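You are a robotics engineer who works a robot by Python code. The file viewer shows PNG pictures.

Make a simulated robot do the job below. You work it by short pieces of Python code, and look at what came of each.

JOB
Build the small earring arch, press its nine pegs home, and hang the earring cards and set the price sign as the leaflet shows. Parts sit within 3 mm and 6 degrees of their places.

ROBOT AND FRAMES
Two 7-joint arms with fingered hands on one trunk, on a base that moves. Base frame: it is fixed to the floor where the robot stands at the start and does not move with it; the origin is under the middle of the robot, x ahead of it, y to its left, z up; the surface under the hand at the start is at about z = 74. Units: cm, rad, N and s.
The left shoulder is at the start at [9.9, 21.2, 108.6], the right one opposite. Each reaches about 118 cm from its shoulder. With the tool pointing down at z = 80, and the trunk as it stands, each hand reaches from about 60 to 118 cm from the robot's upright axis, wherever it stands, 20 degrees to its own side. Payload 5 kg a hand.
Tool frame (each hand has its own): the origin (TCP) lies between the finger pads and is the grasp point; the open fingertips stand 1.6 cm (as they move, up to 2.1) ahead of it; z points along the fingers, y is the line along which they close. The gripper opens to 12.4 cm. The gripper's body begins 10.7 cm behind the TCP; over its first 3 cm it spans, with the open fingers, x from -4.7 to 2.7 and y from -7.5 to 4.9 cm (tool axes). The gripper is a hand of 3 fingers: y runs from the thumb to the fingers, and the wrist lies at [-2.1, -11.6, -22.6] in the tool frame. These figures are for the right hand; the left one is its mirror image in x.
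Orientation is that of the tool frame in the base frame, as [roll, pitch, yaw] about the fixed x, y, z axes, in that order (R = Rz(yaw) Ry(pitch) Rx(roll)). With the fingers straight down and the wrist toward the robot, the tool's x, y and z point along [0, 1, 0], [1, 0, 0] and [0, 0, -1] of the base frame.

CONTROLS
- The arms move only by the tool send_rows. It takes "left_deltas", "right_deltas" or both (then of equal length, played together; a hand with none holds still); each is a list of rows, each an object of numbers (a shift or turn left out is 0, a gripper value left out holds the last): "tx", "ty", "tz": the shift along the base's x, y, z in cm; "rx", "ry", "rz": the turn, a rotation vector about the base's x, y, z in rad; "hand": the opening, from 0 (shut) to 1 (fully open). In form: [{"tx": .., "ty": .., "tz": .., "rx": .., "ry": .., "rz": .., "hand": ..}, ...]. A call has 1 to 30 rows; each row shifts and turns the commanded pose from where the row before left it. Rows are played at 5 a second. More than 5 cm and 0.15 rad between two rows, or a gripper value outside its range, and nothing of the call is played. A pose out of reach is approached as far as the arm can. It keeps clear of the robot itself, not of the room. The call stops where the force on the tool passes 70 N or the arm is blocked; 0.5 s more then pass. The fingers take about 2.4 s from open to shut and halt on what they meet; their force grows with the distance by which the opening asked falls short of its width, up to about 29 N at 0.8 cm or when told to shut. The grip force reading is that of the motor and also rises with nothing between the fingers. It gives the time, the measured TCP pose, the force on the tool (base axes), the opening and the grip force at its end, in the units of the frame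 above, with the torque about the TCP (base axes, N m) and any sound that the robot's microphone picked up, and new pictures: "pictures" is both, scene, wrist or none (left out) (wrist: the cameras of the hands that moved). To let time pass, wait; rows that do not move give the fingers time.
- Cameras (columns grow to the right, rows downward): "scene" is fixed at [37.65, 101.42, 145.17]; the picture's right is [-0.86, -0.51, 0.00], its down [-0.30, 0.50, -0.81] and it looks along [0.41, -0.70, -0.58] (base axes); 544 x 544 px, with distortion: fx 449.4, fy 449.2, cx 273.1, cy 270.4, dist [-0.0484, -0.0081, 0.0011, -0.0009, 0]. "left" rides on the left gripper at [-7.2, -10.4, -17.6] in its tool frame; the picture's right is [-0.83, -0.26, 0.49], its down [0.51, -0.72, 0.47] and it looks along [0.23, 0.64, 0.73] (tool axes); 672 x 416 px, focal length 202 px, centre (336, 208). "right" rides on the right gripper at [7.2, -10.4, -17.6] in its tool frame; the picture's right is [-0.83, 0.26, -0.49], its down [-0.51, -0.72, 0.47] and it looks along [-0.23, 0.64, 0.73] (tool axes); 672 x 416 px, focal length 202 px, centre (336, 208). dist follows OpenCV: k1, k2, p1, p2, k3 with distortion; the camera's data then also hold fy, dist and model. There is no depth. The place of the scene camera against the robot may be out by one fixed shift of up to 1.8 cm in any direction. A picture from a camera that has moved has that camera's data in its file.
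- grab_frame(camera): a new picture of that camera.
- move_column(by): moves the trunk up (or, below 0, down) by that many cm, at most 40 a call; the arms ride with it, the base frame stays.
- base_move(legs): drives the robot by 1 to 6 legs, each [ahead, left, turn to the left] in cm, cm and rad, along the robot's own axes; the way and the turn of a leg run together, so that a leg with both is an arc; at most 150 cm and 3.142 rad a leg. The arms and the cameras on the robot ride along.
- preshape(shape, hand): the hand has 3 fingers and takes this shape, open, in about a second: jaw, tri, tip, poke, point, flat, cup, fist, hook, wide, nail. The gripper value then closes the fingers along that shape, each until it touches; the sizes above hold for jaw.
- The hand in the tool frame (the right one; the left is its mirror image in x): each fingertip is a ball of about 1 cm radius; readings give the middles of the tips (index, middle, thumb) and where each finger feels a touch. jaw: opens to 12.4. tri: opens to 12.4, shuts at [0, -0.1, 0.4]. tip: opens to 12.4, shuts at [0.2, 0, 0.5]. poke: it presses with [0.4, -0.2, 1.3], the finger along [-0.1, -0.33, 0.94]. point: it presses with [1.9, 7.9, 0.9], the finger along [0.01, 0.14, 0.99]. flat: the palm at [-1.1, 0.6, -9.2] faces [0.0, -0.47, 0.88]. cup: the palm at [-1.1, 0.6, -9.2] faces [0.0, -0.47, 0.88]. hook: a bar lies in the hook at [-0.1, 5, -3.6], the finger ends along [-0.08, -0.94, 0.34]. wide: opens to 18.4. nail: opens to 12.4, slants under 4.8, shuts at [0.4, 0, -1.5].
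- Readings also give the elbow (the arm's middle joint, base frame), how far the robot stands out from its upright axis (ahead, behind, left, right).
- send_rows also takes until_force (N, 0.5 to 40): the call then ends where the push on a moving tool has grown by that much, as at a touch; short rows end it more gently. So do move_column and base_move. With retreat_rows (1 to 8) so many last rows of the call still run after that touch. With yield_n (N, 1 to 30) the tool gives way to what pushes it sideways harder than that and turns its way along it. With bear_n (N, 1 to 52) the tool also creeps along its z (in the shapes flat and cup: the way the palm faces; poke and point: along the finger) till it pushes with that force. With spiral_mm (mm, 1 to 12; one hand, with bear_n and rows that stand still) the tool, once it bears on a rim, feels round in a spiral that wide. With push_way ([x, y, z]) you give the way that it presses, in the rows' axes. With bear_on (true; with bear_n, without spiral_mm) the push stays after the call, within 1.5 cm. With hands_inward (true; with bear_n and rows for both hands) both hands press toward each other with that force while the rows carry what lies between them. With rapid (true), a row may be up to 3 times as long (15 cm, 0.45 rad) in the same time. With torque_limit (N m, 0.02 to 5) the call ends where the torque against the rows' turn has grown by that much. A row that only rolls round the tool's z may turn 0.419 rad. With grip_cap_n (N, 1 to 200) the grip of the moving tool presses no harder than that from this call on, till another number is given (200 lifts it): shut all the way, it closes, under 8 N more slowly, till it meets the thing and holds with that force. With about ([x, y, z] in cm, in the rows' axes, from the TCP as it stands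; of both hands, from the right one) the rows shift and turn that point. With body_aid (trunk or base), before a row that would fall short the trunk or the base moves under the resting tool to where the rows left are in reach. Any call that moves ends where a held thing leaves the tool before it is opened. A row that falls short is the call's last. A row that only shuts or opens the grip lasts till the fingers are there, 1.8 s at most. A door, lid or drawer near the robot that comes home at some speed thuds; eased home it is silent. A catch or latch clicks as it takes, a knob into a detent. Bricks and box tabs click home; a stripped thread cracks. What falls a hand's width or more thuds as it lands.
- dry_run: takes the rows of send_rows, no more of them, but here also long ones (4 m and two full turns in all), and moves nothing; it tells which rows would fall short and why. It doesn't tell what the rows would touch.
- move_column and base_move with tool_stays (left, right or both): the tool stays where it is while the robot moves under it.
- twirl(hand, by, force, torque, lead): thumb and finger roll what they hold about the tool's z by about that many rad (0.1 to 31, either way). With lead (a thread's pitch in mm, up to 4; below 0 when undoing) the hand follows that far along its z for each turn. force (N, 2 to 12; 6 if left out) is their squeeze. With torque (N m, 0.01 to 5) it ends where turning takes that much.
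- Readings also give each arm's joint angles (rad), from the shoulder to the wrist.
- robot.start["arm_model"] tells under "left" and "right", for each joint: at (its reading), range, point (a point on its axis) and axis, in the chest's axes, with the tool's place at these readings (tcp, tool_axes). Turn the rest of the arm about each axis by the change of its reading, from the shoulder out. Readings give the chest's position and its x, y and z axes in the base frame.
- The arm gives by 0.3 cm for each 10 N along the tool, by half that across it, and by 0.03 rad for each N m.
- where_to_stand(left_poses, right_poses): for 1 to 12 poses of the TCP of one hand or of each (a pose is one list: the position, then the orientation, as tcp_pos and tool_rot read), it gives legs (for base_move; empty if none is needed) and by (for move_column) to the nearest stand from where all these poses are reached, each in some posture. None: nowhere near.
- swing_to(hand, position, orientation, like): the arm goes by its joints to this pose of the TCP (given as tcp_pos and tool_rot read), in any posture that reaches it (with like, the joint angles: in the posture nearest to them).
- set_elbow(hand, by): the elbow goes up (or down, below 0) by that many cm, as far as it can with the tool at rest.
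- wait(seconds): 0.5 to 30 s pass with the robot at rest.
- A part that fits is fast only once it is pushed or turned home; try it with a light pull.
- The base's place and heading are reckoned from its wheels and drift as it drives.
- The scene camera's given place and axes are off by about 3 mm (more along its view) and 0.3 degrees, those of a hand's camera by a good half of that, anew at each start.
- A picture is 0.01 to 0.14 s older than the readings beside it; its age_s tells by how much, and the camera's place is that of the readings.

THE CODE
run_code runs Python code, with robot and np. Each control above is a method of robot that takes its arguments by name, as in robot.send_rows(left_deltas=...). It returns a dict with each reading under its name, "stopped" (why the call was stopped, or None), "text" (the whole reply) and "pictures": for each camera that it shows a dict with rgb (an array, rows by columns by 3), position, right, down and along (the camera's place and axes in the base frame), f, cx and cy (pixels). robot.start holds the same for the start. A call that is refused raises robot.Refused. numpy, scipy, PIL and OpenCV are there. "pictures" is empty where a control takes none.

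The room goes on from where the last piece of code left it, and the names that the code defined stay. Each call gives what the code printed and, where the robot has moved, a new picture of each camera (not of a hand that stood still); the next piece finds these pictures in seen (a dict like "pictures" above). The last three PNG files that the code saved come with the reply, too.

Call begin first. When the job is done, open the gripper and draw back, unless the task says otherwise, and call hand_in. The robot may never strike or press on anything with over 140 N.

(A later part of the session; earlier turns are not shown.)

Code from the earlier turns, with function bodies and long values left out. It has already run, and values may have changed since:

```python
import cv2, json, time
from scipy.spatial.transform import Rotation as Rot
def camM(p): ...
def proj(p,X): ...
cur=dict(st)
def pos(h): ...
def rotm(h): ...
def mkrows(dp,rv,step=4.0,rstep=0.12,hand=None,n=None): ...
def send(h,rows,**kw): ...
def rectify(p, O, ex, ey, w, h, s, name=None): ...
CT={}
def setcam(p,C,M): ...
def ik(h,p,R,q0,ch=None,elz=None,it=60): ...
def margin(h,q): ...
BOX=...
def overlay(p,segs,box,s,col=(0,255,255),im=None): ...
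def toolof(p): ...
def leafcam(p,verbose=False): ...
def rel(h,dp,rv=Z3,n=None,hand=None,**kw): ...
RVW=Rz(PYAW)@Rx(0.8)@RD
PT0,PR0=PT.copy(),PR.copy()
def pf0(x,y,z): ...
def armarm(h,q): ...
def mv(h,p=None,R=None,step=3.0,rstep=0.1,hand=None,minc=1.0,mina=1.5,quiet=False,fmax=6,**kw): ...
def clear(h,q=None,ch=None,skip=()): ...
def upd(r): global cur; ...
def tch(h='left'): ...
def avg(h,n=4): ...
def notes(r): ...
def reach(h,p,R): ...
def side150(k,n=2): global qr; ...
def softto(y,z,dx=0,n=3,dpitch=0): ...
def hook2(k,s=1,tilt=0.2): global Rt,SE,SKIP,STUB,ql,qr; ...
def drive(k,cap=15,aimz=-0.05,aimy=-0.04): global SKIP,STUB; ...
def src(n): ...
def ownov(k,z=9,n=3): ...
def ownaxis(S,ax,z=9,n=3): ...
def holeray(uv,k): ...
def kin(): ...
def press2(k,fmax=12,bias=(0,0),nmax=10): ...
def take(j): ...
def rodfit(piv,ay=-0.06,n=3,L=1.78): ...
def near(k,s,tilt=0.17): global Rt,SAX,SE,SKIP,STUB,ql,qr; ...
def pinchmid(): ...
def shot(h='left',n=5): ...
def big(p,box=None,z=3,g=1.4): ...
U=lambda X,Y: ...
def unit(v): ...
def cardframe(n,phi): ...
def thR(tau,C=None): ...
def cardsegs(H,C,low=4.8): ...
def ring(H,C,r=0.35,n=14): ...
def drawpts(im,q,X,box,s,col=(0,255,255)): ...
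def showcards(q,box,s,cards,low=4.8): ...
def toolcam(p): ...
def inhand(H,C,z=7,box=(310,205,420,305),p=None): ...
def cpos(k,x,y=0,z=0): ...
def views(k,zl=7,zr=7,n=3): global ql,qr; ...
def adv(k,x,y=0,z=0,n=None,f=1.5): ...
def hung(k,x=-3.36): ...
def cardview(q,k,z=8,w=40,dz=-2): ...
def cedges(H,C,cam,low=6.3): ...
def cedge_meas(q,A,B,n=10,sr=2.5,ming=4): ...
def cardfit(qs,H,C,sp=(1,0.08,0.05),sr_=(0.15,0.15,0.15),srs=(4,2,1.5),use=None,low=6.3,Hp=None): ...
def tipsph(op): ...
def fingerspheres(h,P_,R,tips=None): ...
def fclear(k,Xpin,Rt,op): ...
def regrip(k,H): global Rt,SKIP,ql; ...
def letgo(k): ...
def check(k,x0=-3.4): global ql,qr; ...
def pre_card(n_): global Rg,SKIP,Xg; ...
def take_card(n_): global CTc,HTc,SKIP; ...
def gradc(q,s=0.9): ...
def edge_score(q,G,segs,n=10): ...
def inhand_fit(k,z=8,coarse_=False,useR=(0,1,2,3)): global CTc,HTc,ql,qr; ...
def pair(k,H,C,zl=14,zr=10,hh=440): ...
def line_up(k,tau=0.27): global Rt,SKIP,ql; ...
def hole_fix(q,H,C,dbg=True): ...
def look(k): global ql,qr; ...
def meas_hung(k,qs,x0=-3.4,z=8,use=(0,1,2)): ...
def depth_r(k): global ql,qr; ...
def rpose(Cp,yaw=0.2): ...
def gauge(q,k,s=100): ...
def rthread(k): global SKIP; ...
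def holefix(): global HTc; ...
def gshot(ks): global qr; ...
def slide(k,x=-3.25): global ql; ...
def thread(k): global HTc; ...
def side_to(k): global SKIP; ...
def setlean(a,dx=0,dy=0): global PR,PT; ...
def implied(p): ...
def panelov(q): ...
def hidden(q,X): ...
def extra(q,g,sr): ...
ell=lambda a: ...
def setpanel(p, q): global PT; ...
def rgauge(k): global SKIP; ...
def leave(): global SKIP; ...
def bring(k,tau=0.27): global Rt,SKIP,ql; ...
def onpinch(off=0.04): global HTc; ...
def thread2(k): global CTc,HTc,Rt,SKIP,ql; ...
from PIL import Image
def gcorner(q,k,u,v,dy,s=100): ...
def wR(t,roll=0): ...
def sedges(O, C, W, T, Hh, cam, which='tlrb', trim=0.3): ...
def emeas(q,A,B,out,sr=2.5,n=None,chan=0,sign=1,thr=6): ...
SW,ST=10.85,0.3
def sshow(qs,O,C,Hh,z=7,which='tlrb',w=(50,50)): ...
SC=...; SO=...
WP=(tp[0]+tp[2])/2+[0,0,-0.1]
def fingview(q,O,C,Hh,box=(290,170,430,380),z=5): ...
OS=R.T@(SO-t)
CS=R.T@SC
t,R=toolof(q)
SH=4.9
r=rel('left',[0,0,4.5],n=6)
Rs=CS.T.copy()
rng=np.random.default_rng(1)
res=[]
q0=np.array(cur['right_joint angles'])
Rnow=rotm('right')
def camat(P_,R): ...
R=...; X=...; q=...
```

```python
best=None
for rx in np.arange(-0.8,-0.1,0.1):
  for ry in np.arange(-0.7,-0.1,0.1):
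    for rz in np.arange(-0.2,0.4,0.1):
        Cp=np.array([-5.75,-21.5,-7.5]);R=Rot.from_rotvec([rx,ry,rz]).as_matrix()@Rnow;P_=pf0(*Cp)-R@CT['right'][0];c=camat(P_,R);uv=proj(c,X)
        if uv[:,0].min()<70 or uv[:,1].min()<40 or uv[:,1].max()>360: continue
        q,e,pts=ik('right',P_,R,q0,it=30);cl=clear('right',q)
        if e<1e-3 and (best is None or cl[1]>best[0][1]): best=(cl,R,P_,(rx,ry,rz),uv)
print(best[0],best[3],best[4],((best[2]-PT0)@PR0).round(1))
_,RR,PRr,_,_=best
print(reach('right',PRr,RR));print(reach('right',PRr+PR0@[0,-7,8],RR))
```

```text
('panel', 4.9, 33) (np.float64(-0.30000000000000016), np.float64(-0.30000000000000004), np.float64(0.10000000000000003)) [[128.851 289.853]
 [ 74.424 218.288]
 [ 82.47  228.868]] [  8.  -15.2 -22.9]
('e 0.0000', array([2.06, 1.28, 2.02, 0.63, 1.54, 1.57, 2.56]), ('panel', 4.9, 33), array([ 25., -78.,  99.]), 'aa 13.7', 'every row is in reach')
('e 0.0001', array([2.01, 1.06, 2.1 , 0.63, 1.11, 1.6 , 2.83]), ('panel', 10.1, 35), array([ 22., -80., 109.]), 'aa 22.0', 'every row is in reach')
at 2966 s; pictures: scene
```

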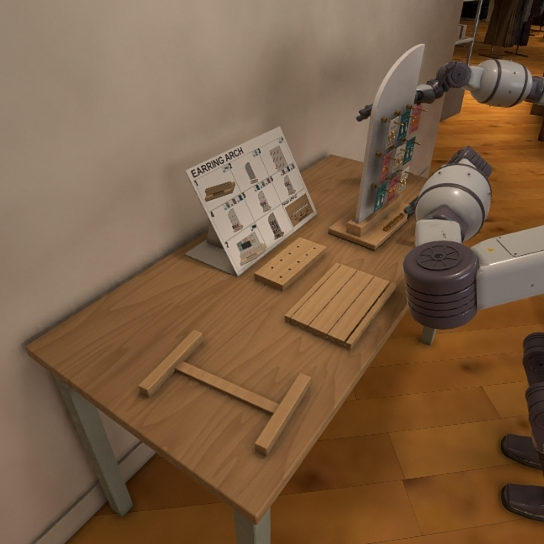

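```python
SKIP=set()
mv('right',pos('right')+PR0@[0,-7,-2],step=2.5)
mv('right',PRr+PR0@[0,-7,8],RR,step=2.5,rstep=0.06)
mv('right',PRr+PR0@[0,-2,2],RR,step=1.5)
mv('right',PRr,RR,step=1.0)
pr=shot('right',3);Image.fromarray(big(pr,(0,120,300,400),4)).save('/tmp/a.png');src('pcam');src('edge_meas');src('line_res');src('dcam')
```

```text
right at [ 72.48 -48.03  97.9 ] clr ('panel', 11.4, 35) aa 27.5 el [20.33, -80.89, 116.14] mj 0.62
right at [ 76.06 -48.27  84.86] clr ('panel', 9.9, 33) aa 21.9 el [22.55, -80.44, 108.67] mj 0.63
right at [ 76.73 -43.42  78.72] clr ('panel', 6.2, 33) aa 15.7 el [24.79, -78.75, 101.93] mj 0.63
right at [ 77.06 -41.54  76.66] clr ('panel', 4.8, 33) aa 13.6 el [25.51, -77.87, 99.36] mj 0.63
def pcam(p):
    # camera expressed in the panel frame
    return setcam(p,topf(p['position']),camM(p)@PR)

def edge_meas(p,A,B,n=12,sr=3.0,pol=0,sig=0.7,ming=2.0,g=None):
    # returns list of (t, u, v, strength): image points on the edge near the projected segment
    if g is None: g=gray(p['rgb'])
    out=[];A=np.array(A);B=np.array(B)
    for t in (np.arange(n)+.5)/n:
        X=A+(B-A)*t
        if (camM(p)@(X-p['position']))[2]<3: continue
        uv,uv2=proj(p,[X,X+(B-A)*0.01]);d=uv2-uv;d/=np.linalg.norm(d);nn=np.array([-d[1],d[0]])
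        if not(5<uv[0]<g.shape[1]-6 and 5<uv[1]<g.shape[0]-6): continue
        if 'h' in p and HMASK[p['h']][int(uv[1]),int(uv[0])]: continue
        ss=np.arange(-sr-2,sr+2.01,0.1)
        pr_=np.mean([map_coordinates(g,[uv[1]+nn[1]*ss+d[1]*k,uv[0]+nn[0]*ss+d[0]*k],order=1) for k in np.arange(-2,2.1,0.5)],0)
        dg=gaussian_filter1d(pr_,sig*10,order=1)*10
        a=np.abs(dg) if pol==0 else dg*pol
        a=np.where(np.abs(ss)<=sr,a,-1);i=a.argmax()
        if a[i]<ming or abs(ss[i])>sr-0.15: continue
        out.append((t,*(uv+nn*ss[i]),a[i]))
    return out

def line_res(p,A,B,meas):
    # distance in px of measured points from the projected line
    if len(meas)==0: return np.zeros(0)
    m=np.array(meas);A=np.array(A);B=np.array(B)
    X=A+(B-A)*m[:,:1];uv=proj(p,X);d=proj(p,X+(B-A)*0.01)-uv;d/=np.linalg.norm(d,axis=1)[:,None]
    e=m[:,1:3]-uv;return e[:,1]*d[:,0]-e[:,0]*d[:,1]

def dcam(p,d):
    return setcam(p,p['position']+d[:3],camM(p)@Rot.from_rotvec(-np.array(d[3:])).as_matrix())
at 2972 s; pictures: scene, right, a.png
```

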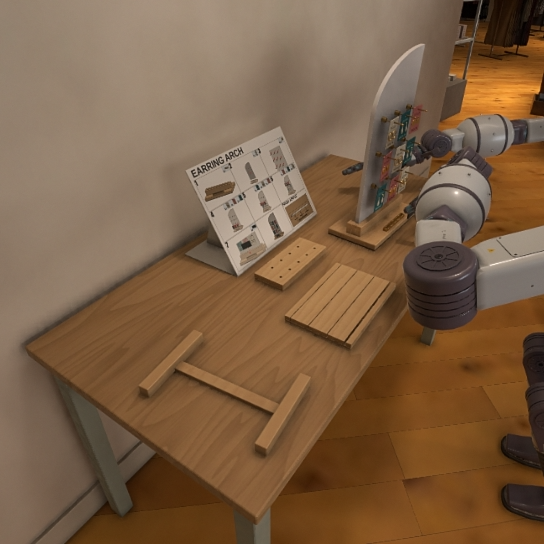

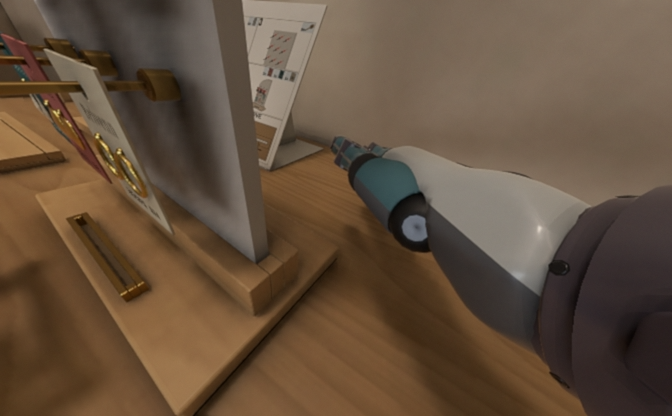

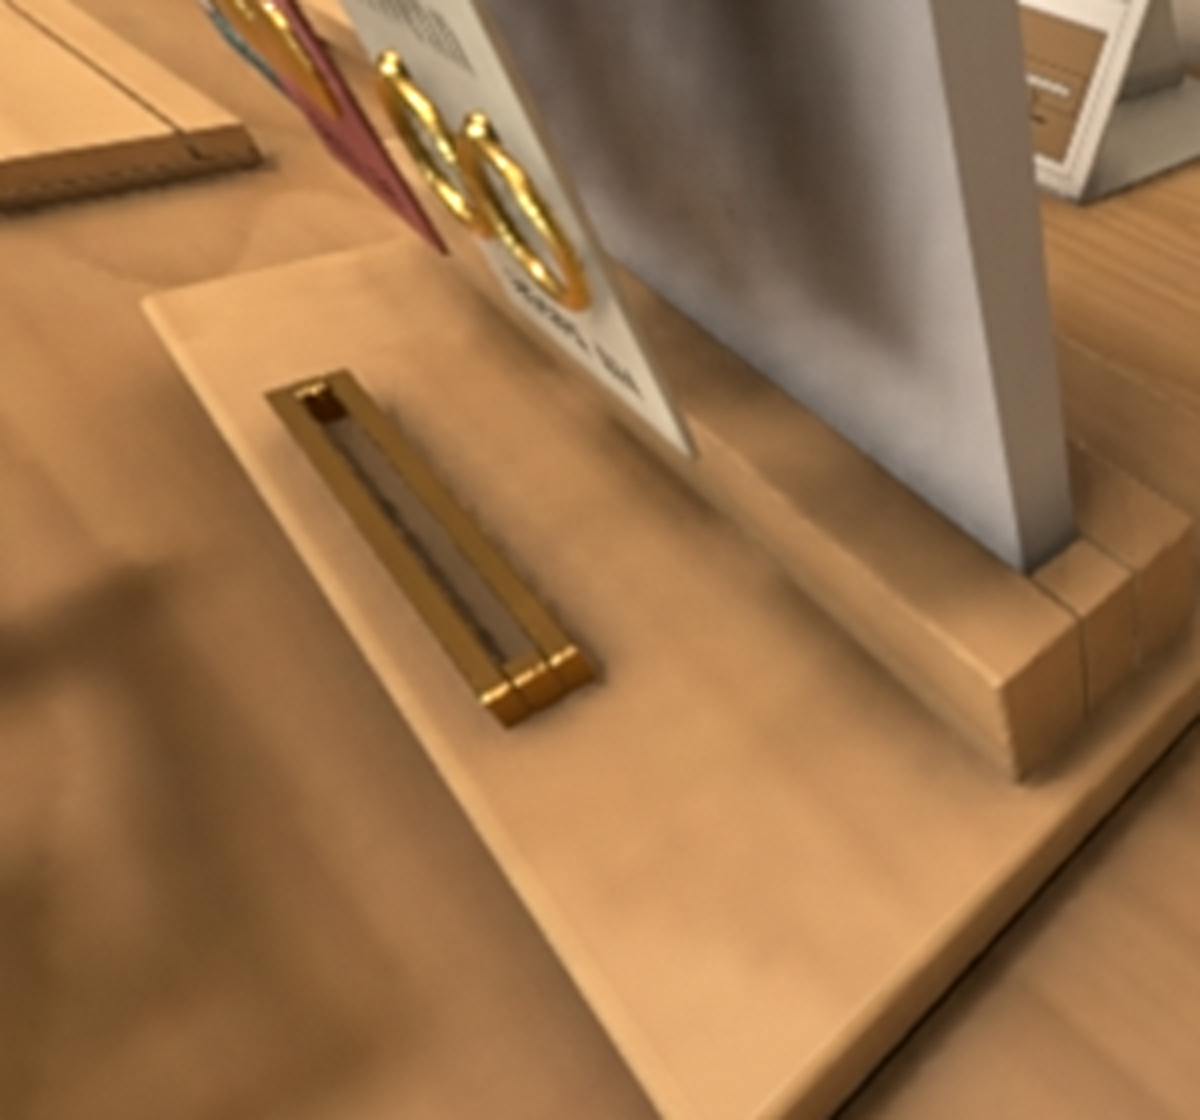

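```python
def scam(p): return setcam(p,(p['position']-PT0)@PR0,camM(p)@PR0)
pl=shot('left',4);pr=avg('right',6);sl,sr_=scam(pl),scam(pr);print(sl['position'],sr_['position'])
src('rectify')
def topview(q,z=-22.55,s=90,g=1.7,x0=-4.25,hh=3.0):
    qq=dict(q);qq['rgb']=np.clip(q['rgb']*g,0,255).astype(np.uint8)
    im=rectify(qq,np.array([x0,7.5,z]),np.array([0,-1.,0]),np.array([-1.,0,0]),15,hh,s).copy()
    for hx,hy,c in ((0.22,5.6,(0,255,255)),(0.72,6.15,(0,255,0))):
        for y in np.arange(-hy,hy+.01,hy/20):
            for x in (-hx,hx): cv2.circle(im,(int(round((7.5-y)*s)),int(round((x0+5.75-x)*s))),1,c,-1)
        for x in np.linspace(-hx,hx,5):
            for y in (-hy,hy): cv2.circle(im,(int(round((7.5-y)*s)),int(round((x0+5.75-x)*s))),1,c,-1)
    return im
Image.fromarray(np.vstack([topview(sl),topview(sr_)])).save('/tmp/a.png')
Image.fromarray(big(pl,(340,180,480,400),5,1.7)).save('/tmp/b.png')
```

```text
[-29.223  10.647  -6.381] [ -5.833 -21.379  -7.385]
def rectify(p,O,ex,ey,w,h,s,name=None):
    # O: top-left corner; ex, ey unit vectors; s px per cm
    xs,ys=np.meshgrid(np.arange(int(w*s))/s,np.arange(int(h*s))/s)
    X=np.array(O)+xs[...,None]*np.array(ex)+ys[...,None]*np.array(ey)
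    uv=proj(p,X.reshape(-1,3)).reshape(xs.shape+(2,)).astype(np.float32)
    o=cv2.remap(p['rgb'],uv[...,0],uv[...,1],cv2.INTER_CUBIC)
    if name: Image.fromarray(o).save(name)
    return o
at 2973 s; pictures: scene, a.png, b.png
```

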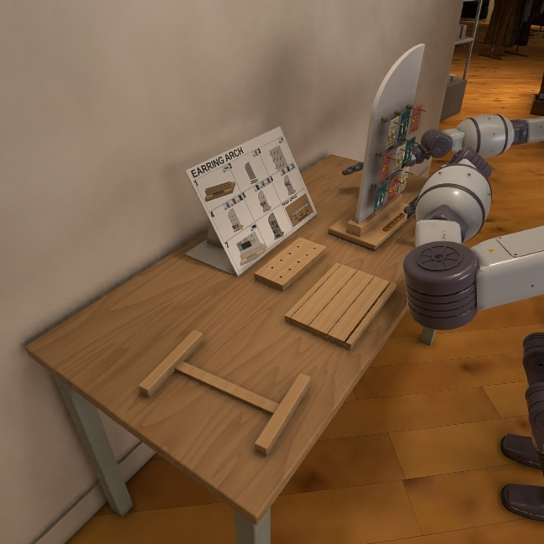

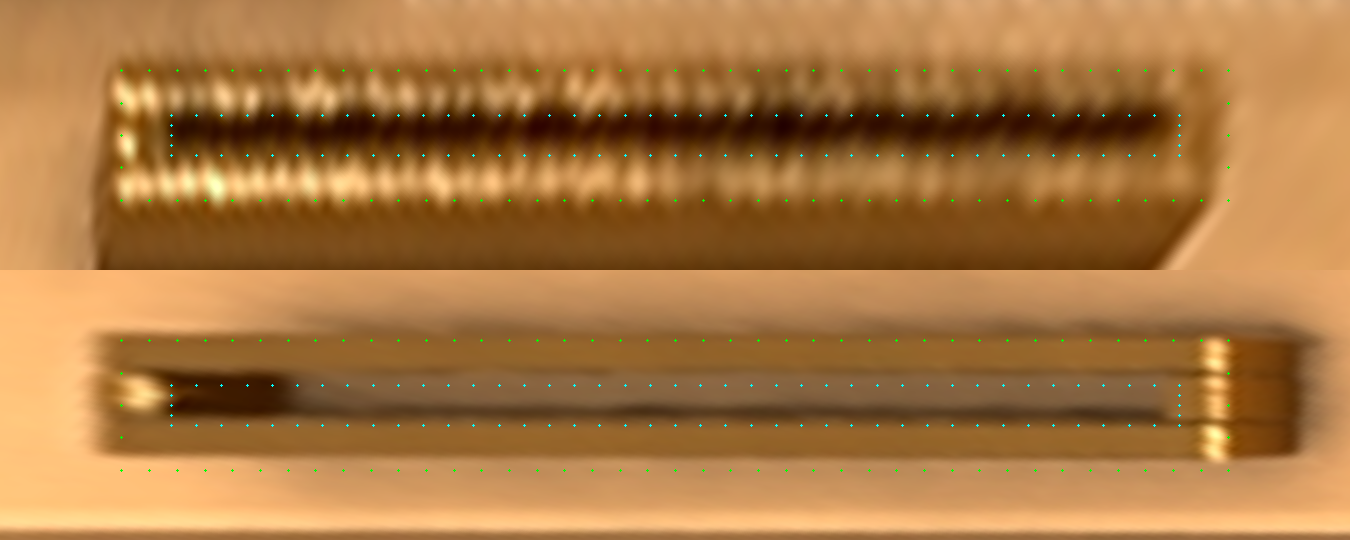

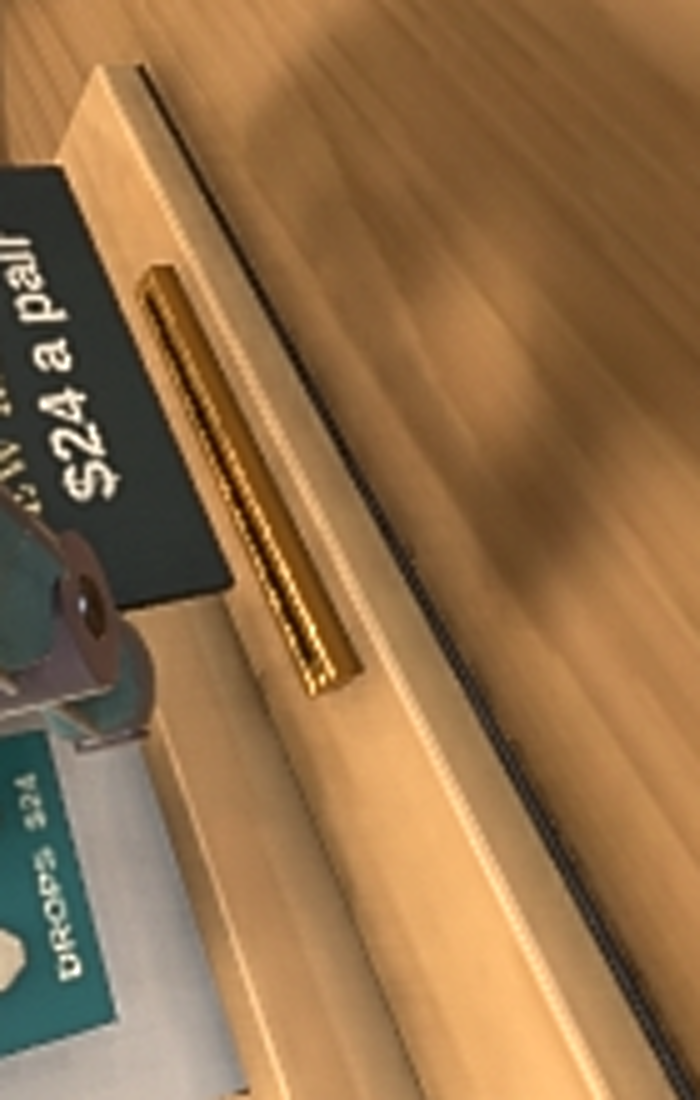

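```python
SL=np.array([-5.655,0.07,-22.55]);SW=11.0
SKIP={'brass','stand'}
Bt=OS+CS@np.array([0,0.08,-SH])     # bottom centre of the sign in the tool frame
mv('left',pf0(*(SL+[-3.0,0,1.6]))-PR0@Rs@Bt,PR0@Rs,step=1.2,rstep=0.04)
mv('left',pf0(*(SL+[-0.1,0,1.2]))-PR0@Rs@Bt,PR0@Rs,step=0.6,rstep=0.04);print(tch(),cur['left_opening'])
def both(n=4):
    global sl,sr_
    sl=scam(shot('left',n));sr_=scam(avg('right',n))
def slotsegs():
    c=[SL+[a*0.27,b*5.6,0] for a,b in ((1,1),(1,-1),(-1,-1),(-1,1))];return [(c[i],c[(i+1)%4]) for i in range(4)]
def boxsegs(O,C):
    P=lambda x,y,z:O+C@np.array([x*ST/2,y*SW/2,z*SH]);return [(P(x,y,0),P(x,y,-1)) for x in (-1,1) for y in (-1,1)]+[(P(x,1,z),P(x,-1,z)) for x in (-1,1) for z in (0,-1)]
def sview(O,C,bl=(325,185,425,325),br=(40,170,160,310),z=7):
    a=big(sl,bl,z,1.7);overlay(sl,[e[:2] for e in sedges(O,C,SW,ST,SH,sl['position'],'lrb',0)],bl,z,im=a);overlay(sl,slotsegs(),bl,z,(0,255,0),im=a)
    b=big(sr_,br,z,1.7);overlay(sr_,boxsegs(O,C),br,z,im=b);overlay(sr_,slotsegs(),br,z,(0,255,0),im=b);return np.hstack([a,b])
both();t,R=toolof(sl);O,C=t+R@(OS+CS@[0,0.08,0]),R@CS
Image.fromarray(sview(O,C)).save('/tmp/a.png')
```

```text
left at [ 62.4  -24.11  82.41] clr ('peg7', 5.7, 28) aa 13.1 el [43.6, 33.55, 98.27] mj 0.35
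left at [ 65.64 -24.57  82.38] clr ('peg7', 3.1, 28) aa 12.1 el [44.73, 32.92, 99.37] mj 0.43
[[0.05, 5.49, 0.4], None, [-0.01, -5.47, 0.2]] 11.09
at 2976 s; pictures: scene, left, a.png
```

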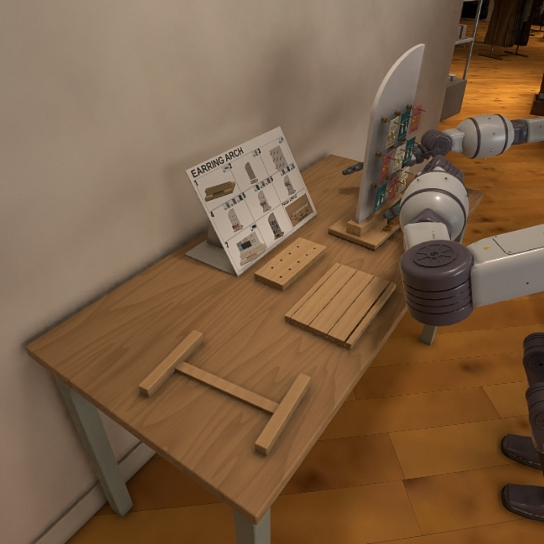

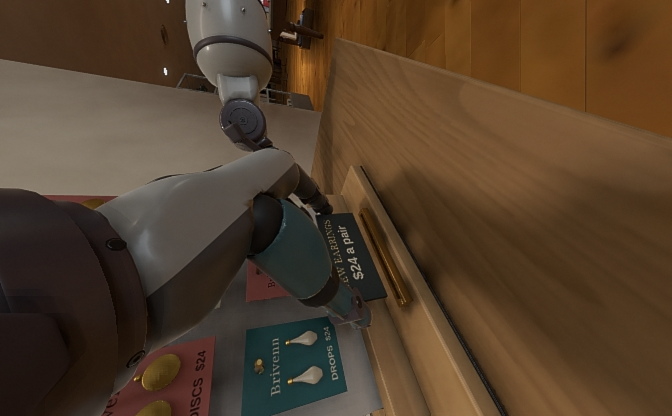

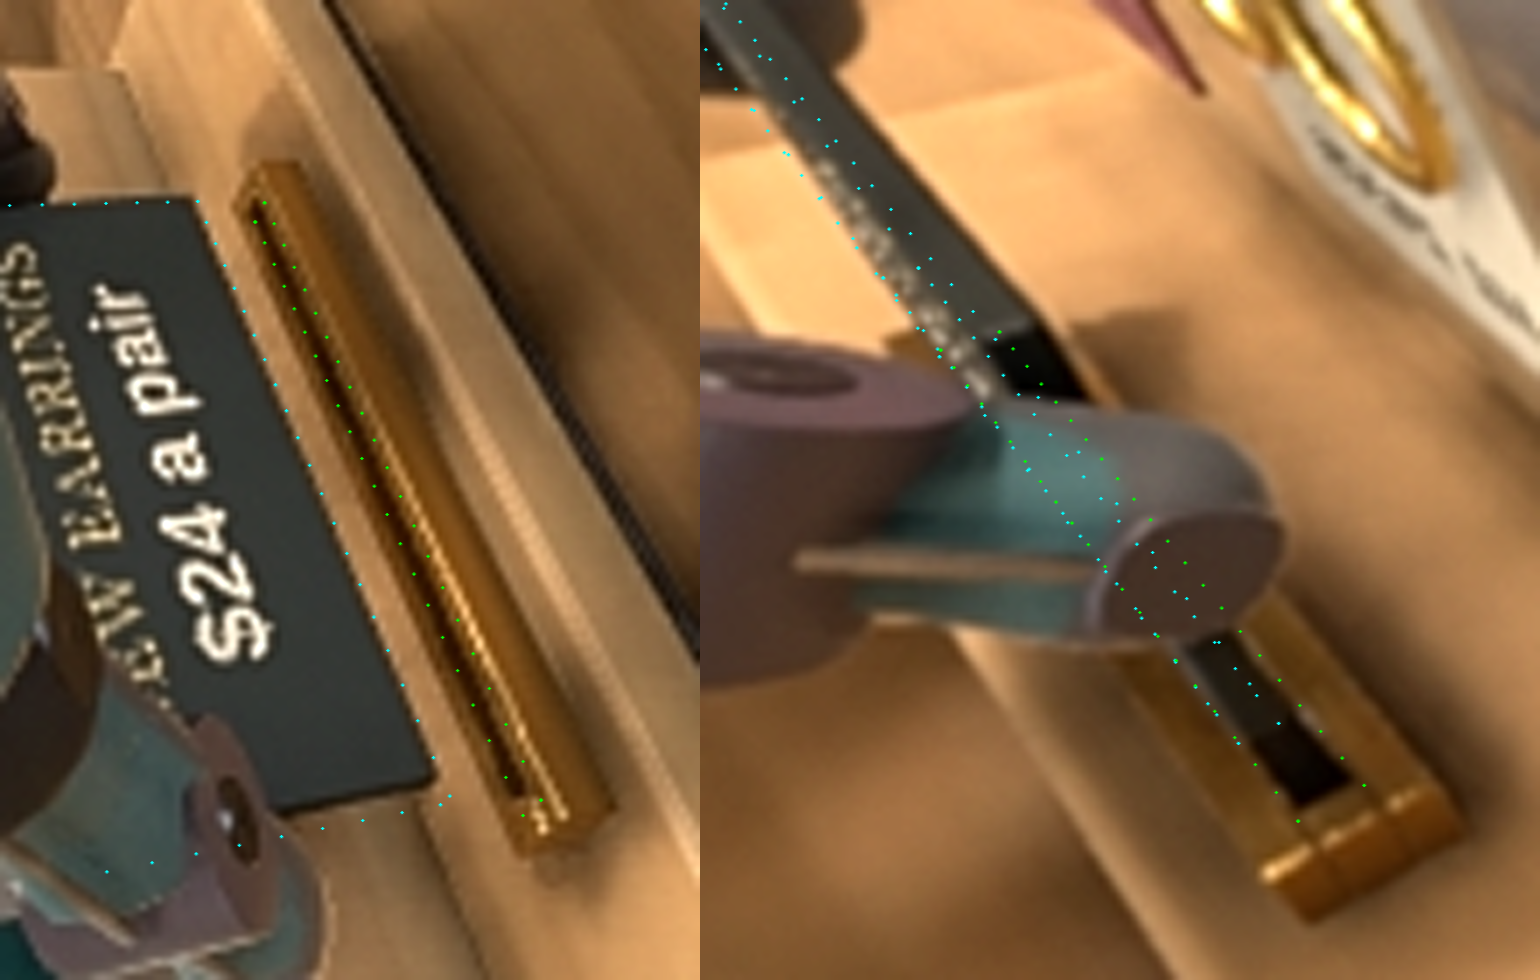

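```python
def frontview(q,s=100,g=1.8):
    qq=dict(q);qq['rgb']=np.clip(q['rgb']*g,0,255).astype(np.uint8)
    im=rectify(qq,np.array([SL[0],7.0,SL[2]+2.4]),np.array([0,-1.,0]),np.array([0,0,-1.]),14,3.6,s).copy()
    for y in (5.6,-5.6):
        for v in range(0,im.shape[0],10): cv2.circle(im,(int(round((7-SL[1]-y)*s)),v),1,(0,255,255),-1)
    for u in range(0,im.shape[1],10): cv2.circle(im,(u,int(2.4*s)),1 if u%100 else 2,(0,255,255),-1)
    return im
def edgeview(q,g=1.8,w=1400,h=330):
    # columns: elevation angle in the slot's plane; rows: x at the range of the slot's middle (100 px/cm at 20 cm)
    c=q['position'];el=np.linspace(np.radians(12),np.radians(52),w);xs=(h/2-np.arange(h))/100
    X=np.stack(np.broadcast_arrays(c[0]+xs[:,None],c[1]+20*np.cos(el)[None],c[2]-20*np.sin(el)[None]),-1)
    uv=proj(q,X.reshape(-1,3)).reshape(h,w,2).astype(np.float32);im=cv2.remap(np.clip(q['rgb']*g,0,255).astype(np.uint8),uv[...,0],uv[...,1],cv2.INTER_CUBIC)
    def px(P):
        d=P-c;rr=np.hypot(d[1],d[2]);return (np.arctan2(-d[2],d[1])-el[0])/(el[-1]-el[0])*(w-1),h/2-d[0]/rr*2000
    for y in np.linspace(-5.6,5.6,29):
        for x in (-0.27,0.27): u,v=px(SL+[x,y,0]);cv2.circle(im,(int(round(u)),int(round(v))),1,(0,255,0),-1)
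    edgeview.px=px;return im
sr0=scam(pr)
Image.fromarray(np.vstack([frontview(sl),edgeview(sr0),edgeview(sr_)])).save('/tmp/a.png');print(sr0['position'],sr_['position'],sl['position'])
```

```text
[ -5.833 -21.379  -7.385] [ -5.833 -21.379  -7.375] [-23.465  10.519  -9.871]
at 2976 s; pictures: a.png
```

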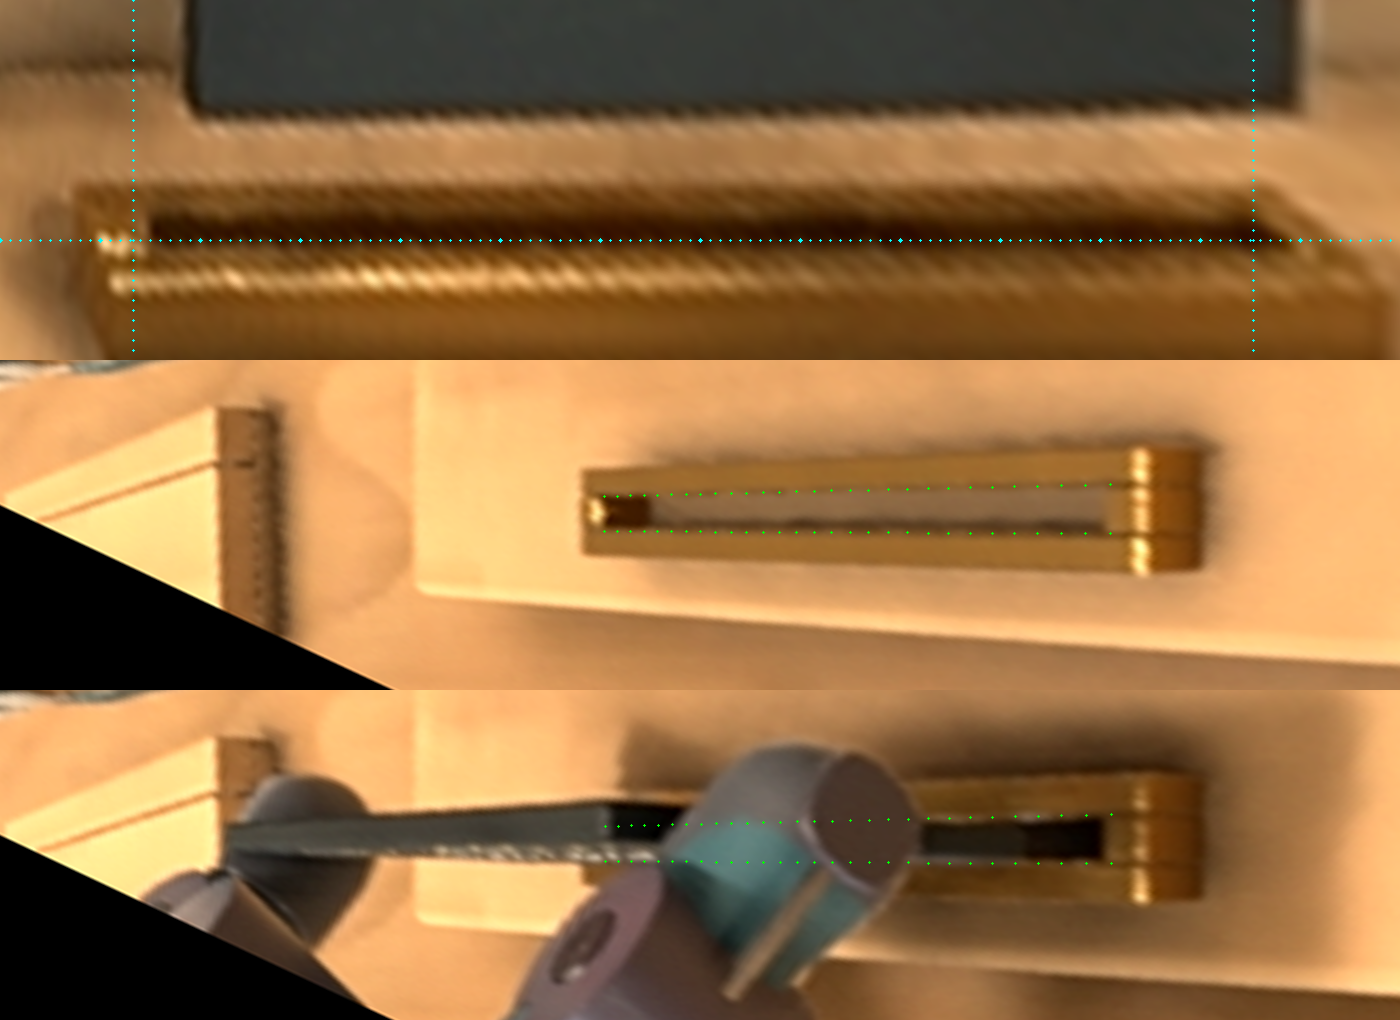

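```python
def smove(d,rv=(0,0,0),n=5,f=None):
    kw=dict(until_force=f) if f else {}
    r=send('left',mkrows(PR0@np.array(d,float),PR0@np.array(rv,float),n=n)+([] if f else [{},{}]),about=(rotm('left')@Bt).tolist(),**kw);notes(r);return r
r=smove([0,0.3,-0.4],[0.006,-0.02,0],n=5)
r=smove([0,0,-0.5],n=5,f=1.2);print(r['stopped'])
both();Image.fromarray(np.vstack([frontview(sl),edgeview(sr_)])).save('/tmp/a.png');print(sl['position'],cur['left_wrist_force'])
```

```text
None
[-23.483  10.82  -11.2  ] [0.0, 0.4, -0.8]
at 2980 s; pictures: scene, left, a.png
```

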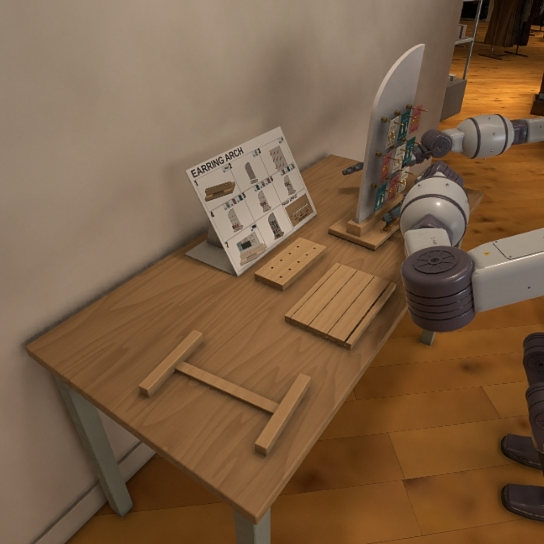

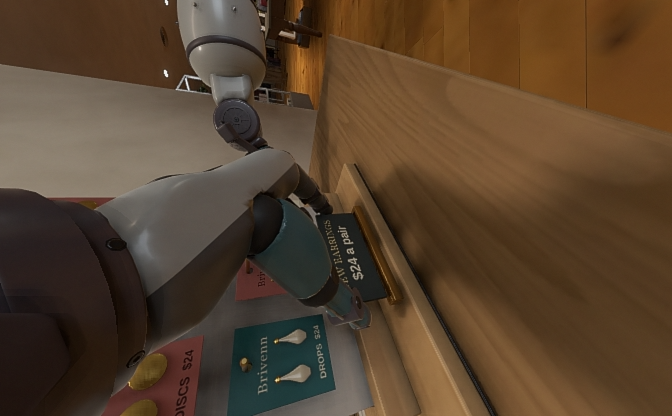

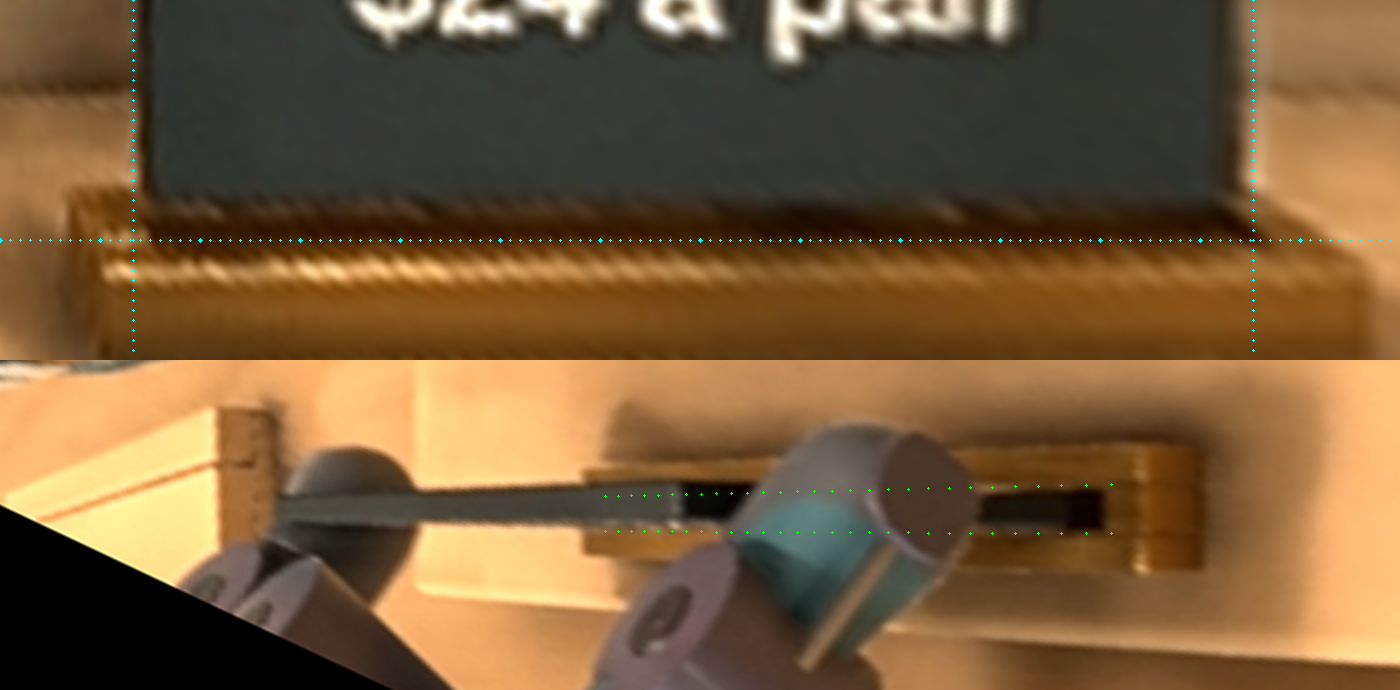

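```python
r=smove([-0.02,-0.12,-0.12],n=3)
both();Image.fromarray(np.vstack([frontview(sl),edgeview(sr_)])).save('/tmp/a.png');print(sl['position'],cur['left_wrist_force'])
```

```text
[-23.505  10.574 -11.15 ] [0.9, 0.5, -0.6]
at 2981 s; pictures: scene, a.png
```

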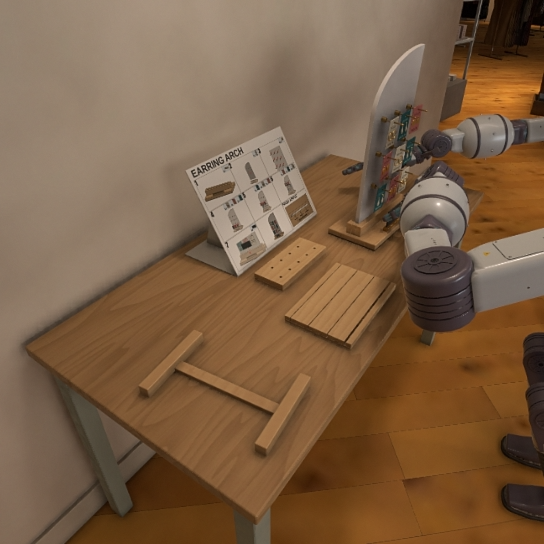

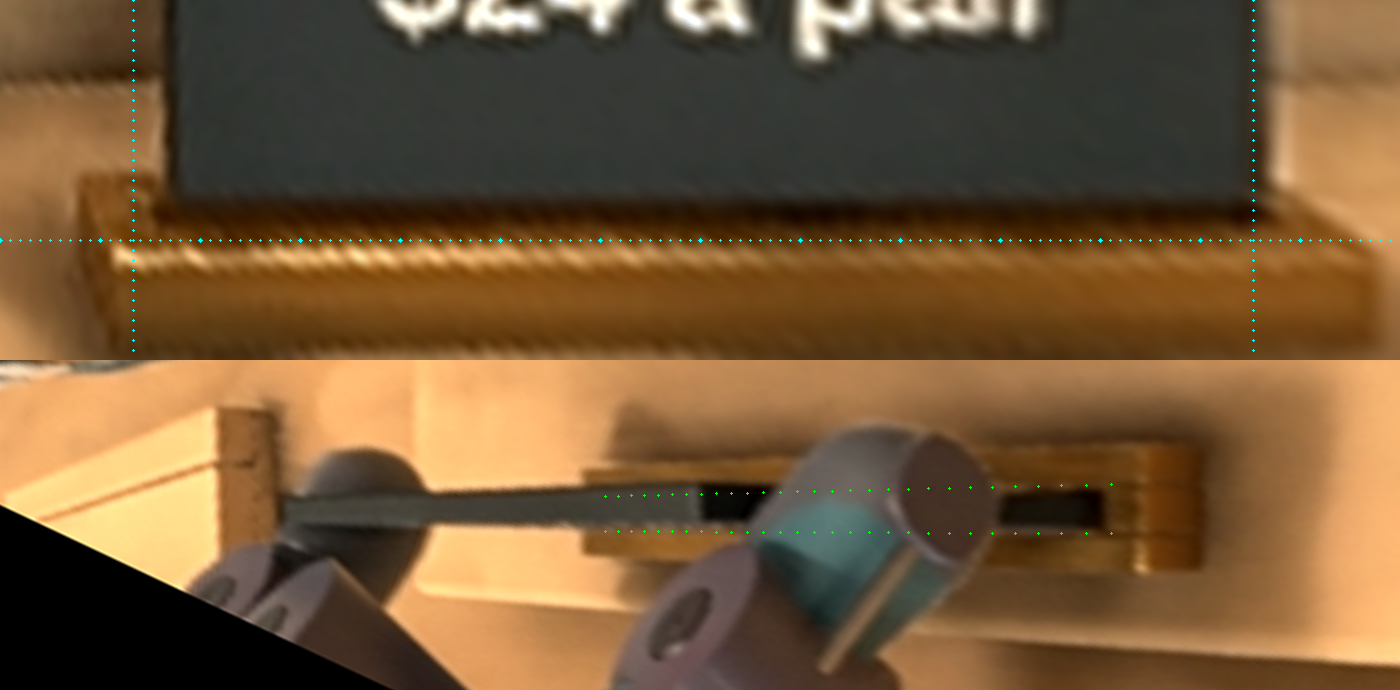

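```python
z0=pos('left')[2];r=smove([0,0,-0.7],n=9,f=1.3);print(r['stopped'],pos('left')[2]-z0)
both();Image.fromarray(np.vstack([frontview(sl),edgeview(sr_)])).save('/tmp/a.png');print(sl['position'],cur['left_wrist_force'],tch())
```

```text
STOP stopped in row 6 (left hand): the force on the tool changed by as much as was asked; the commanded pose now lies on the row's line, as far along as the tool got
stopped in row 6 (left hand): the force on the tool changed by as much as was asked; the commanded pose now lies on the row's line, as far along as the tool got -0.28000000000000114
[-23.558  10.657 -11.46 ] [0.7, -0.3, 0.3] [[0.14, 5.48, 0.47], None, [-0.05, -5.47, 0.27]]
at 2983 s; pictures: scene, a.png
```

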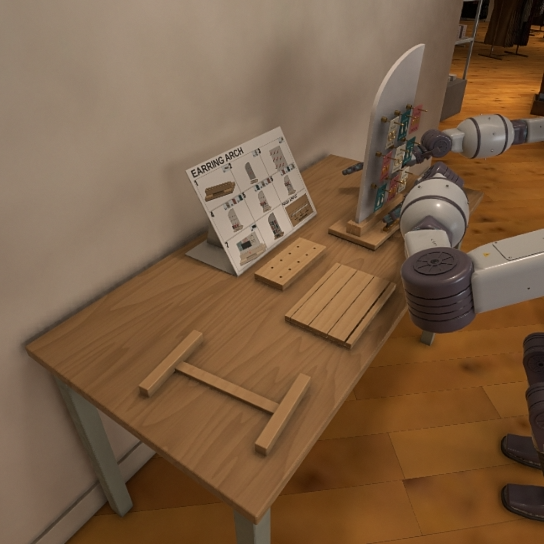

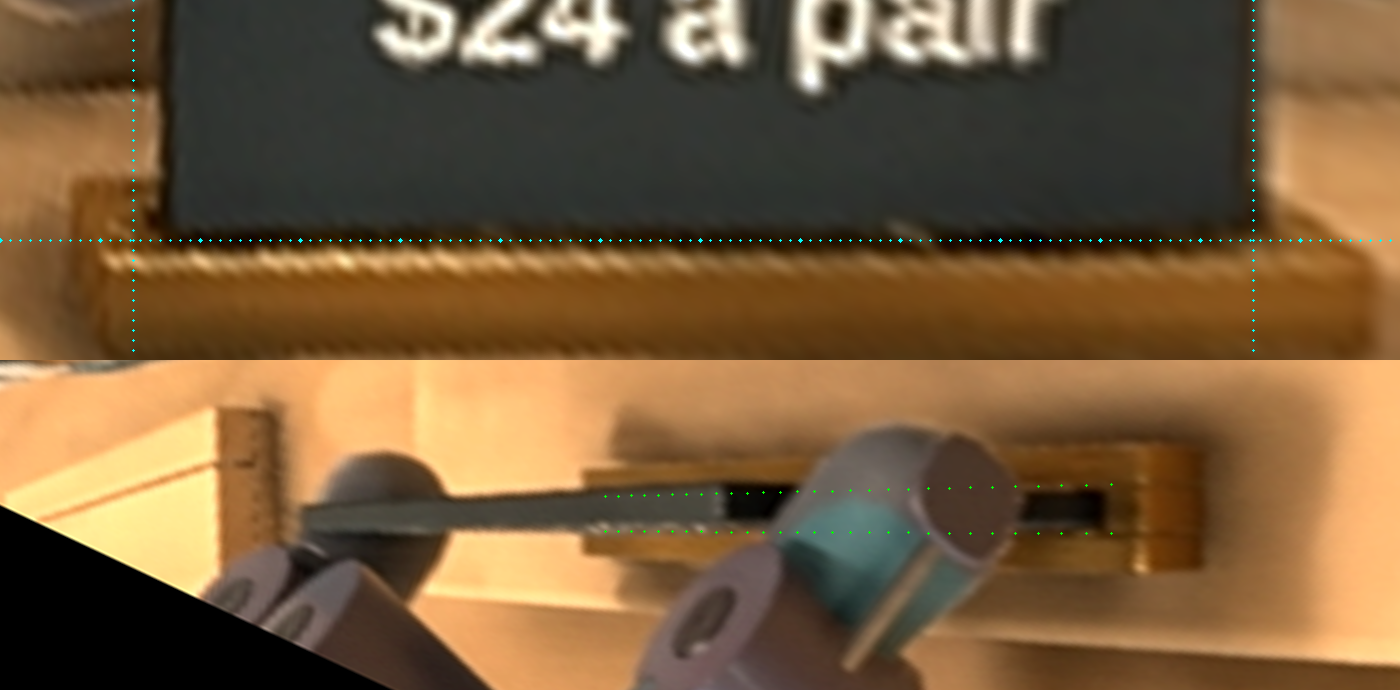

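```python
def fm(n=6):
    F=[];M=[]
    for i in range(n):
        r=upd(robot.wait(seconds=0.5));F.append(r.get('left_mean force',cur['left_wrist_force']));M.append(r['left_moment'])
    return (np.mean(F,0)@PR0).round(2),(np.mean(M,0)@PR0).round(3),np.std(M,0).round(3)
print(fm(8),cur['left_fingertips'])
both();Image.fromarray(np.vstack([frontview(sl),edgeview(sr_)])).save('/tmp/a.png');Image.fromarray(big(sl,(345,200,415,315),9,2.0)).save('/tmp/b.png')
```

```text
(array([-0.07,  0.08, -0.2 ]), array([-0.004, -0.002, -0.002]), array([0.017, 0.021, 0.023])) [[0.03, 6.33, 0.45], [1.25, -0.36, -7.1], [0.02, -6.4, 0.38]]
at 2988 s; pictures: scene, a.png, b.png
```

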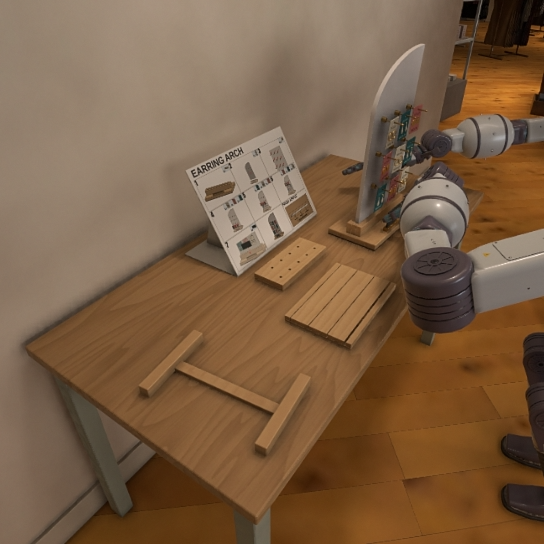

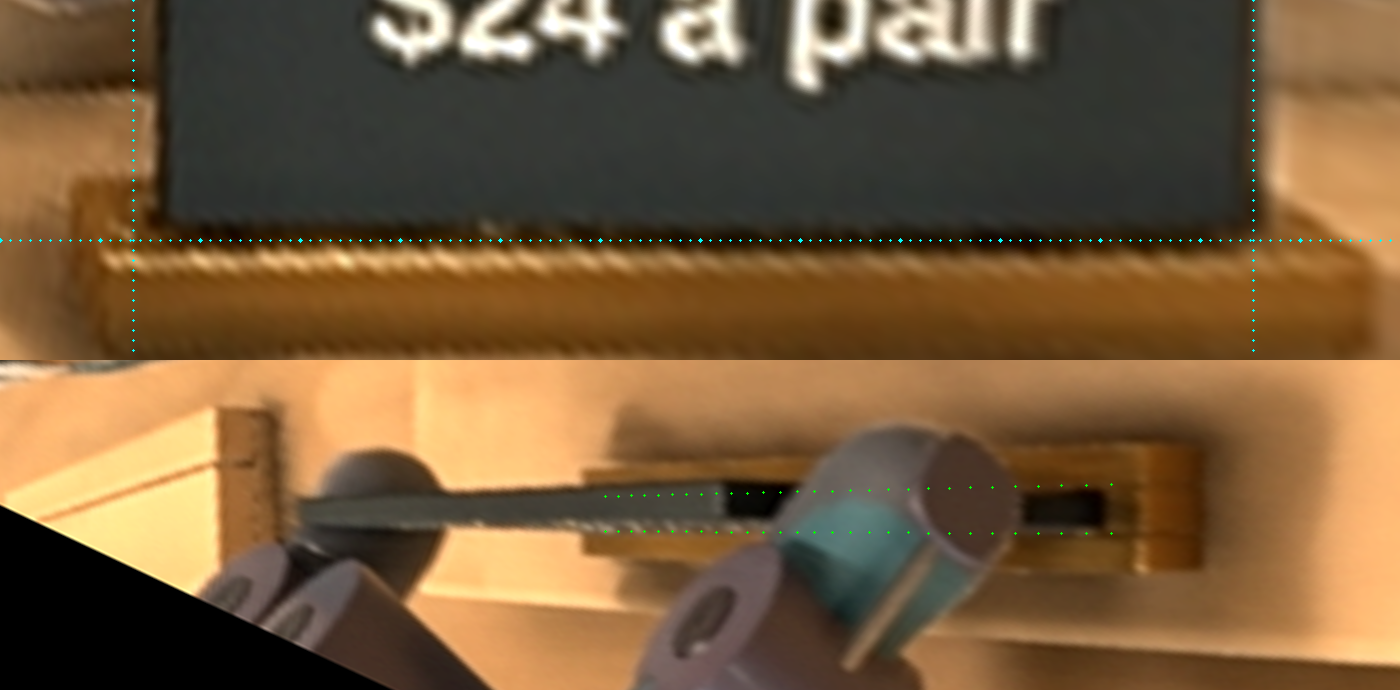

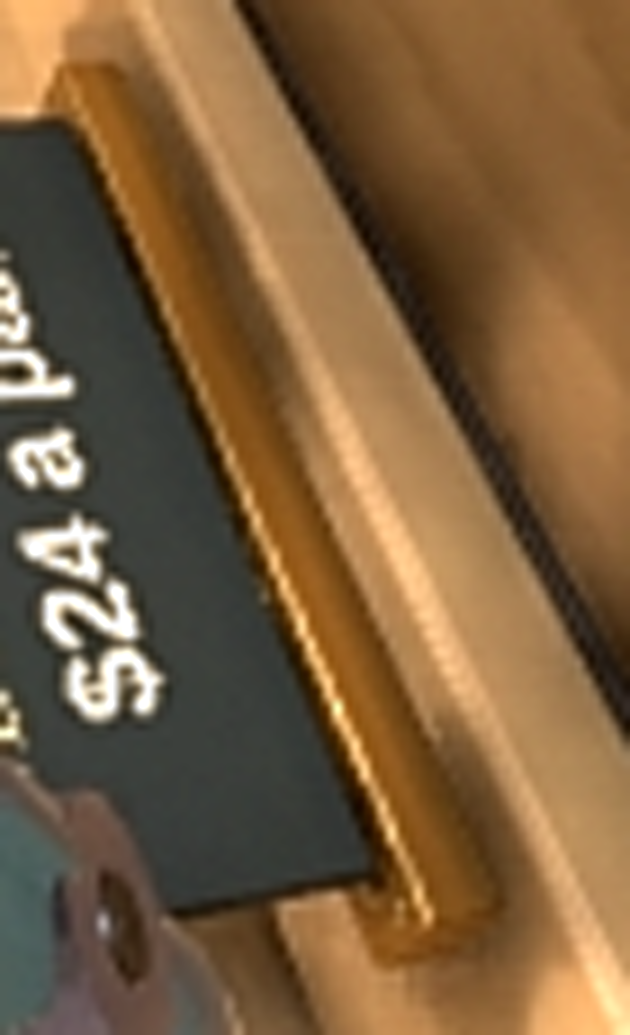

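```python
z0=pos('left')[2];r=smove([0,0,-0.6],n=8,f=2.0);print(r['stopped'],pos('left')[2]-z0)
print(fm(2))
both();Image.fromarray(np.vstack([frontview(sl),edgeview(sr_)])).save('/tmp/a.png');print(sl['position'],cur['left_wrist_force'],tch())
```

```text
None -0.46000000000000796
(array([ 0.14, -0.02, -0.02]), array([ 0.01 ,  0.002, -0.015]), array([0.   , 0.01 , 0.005]))
[-23.557  10.647 -12.18 ] [-0.4, 0.3, -0.2] [[0.09, 5.51, 0.49], None, [0.09, -5.47, 0.25]]
at 2992 s; pictures: scene, left, a.png
```

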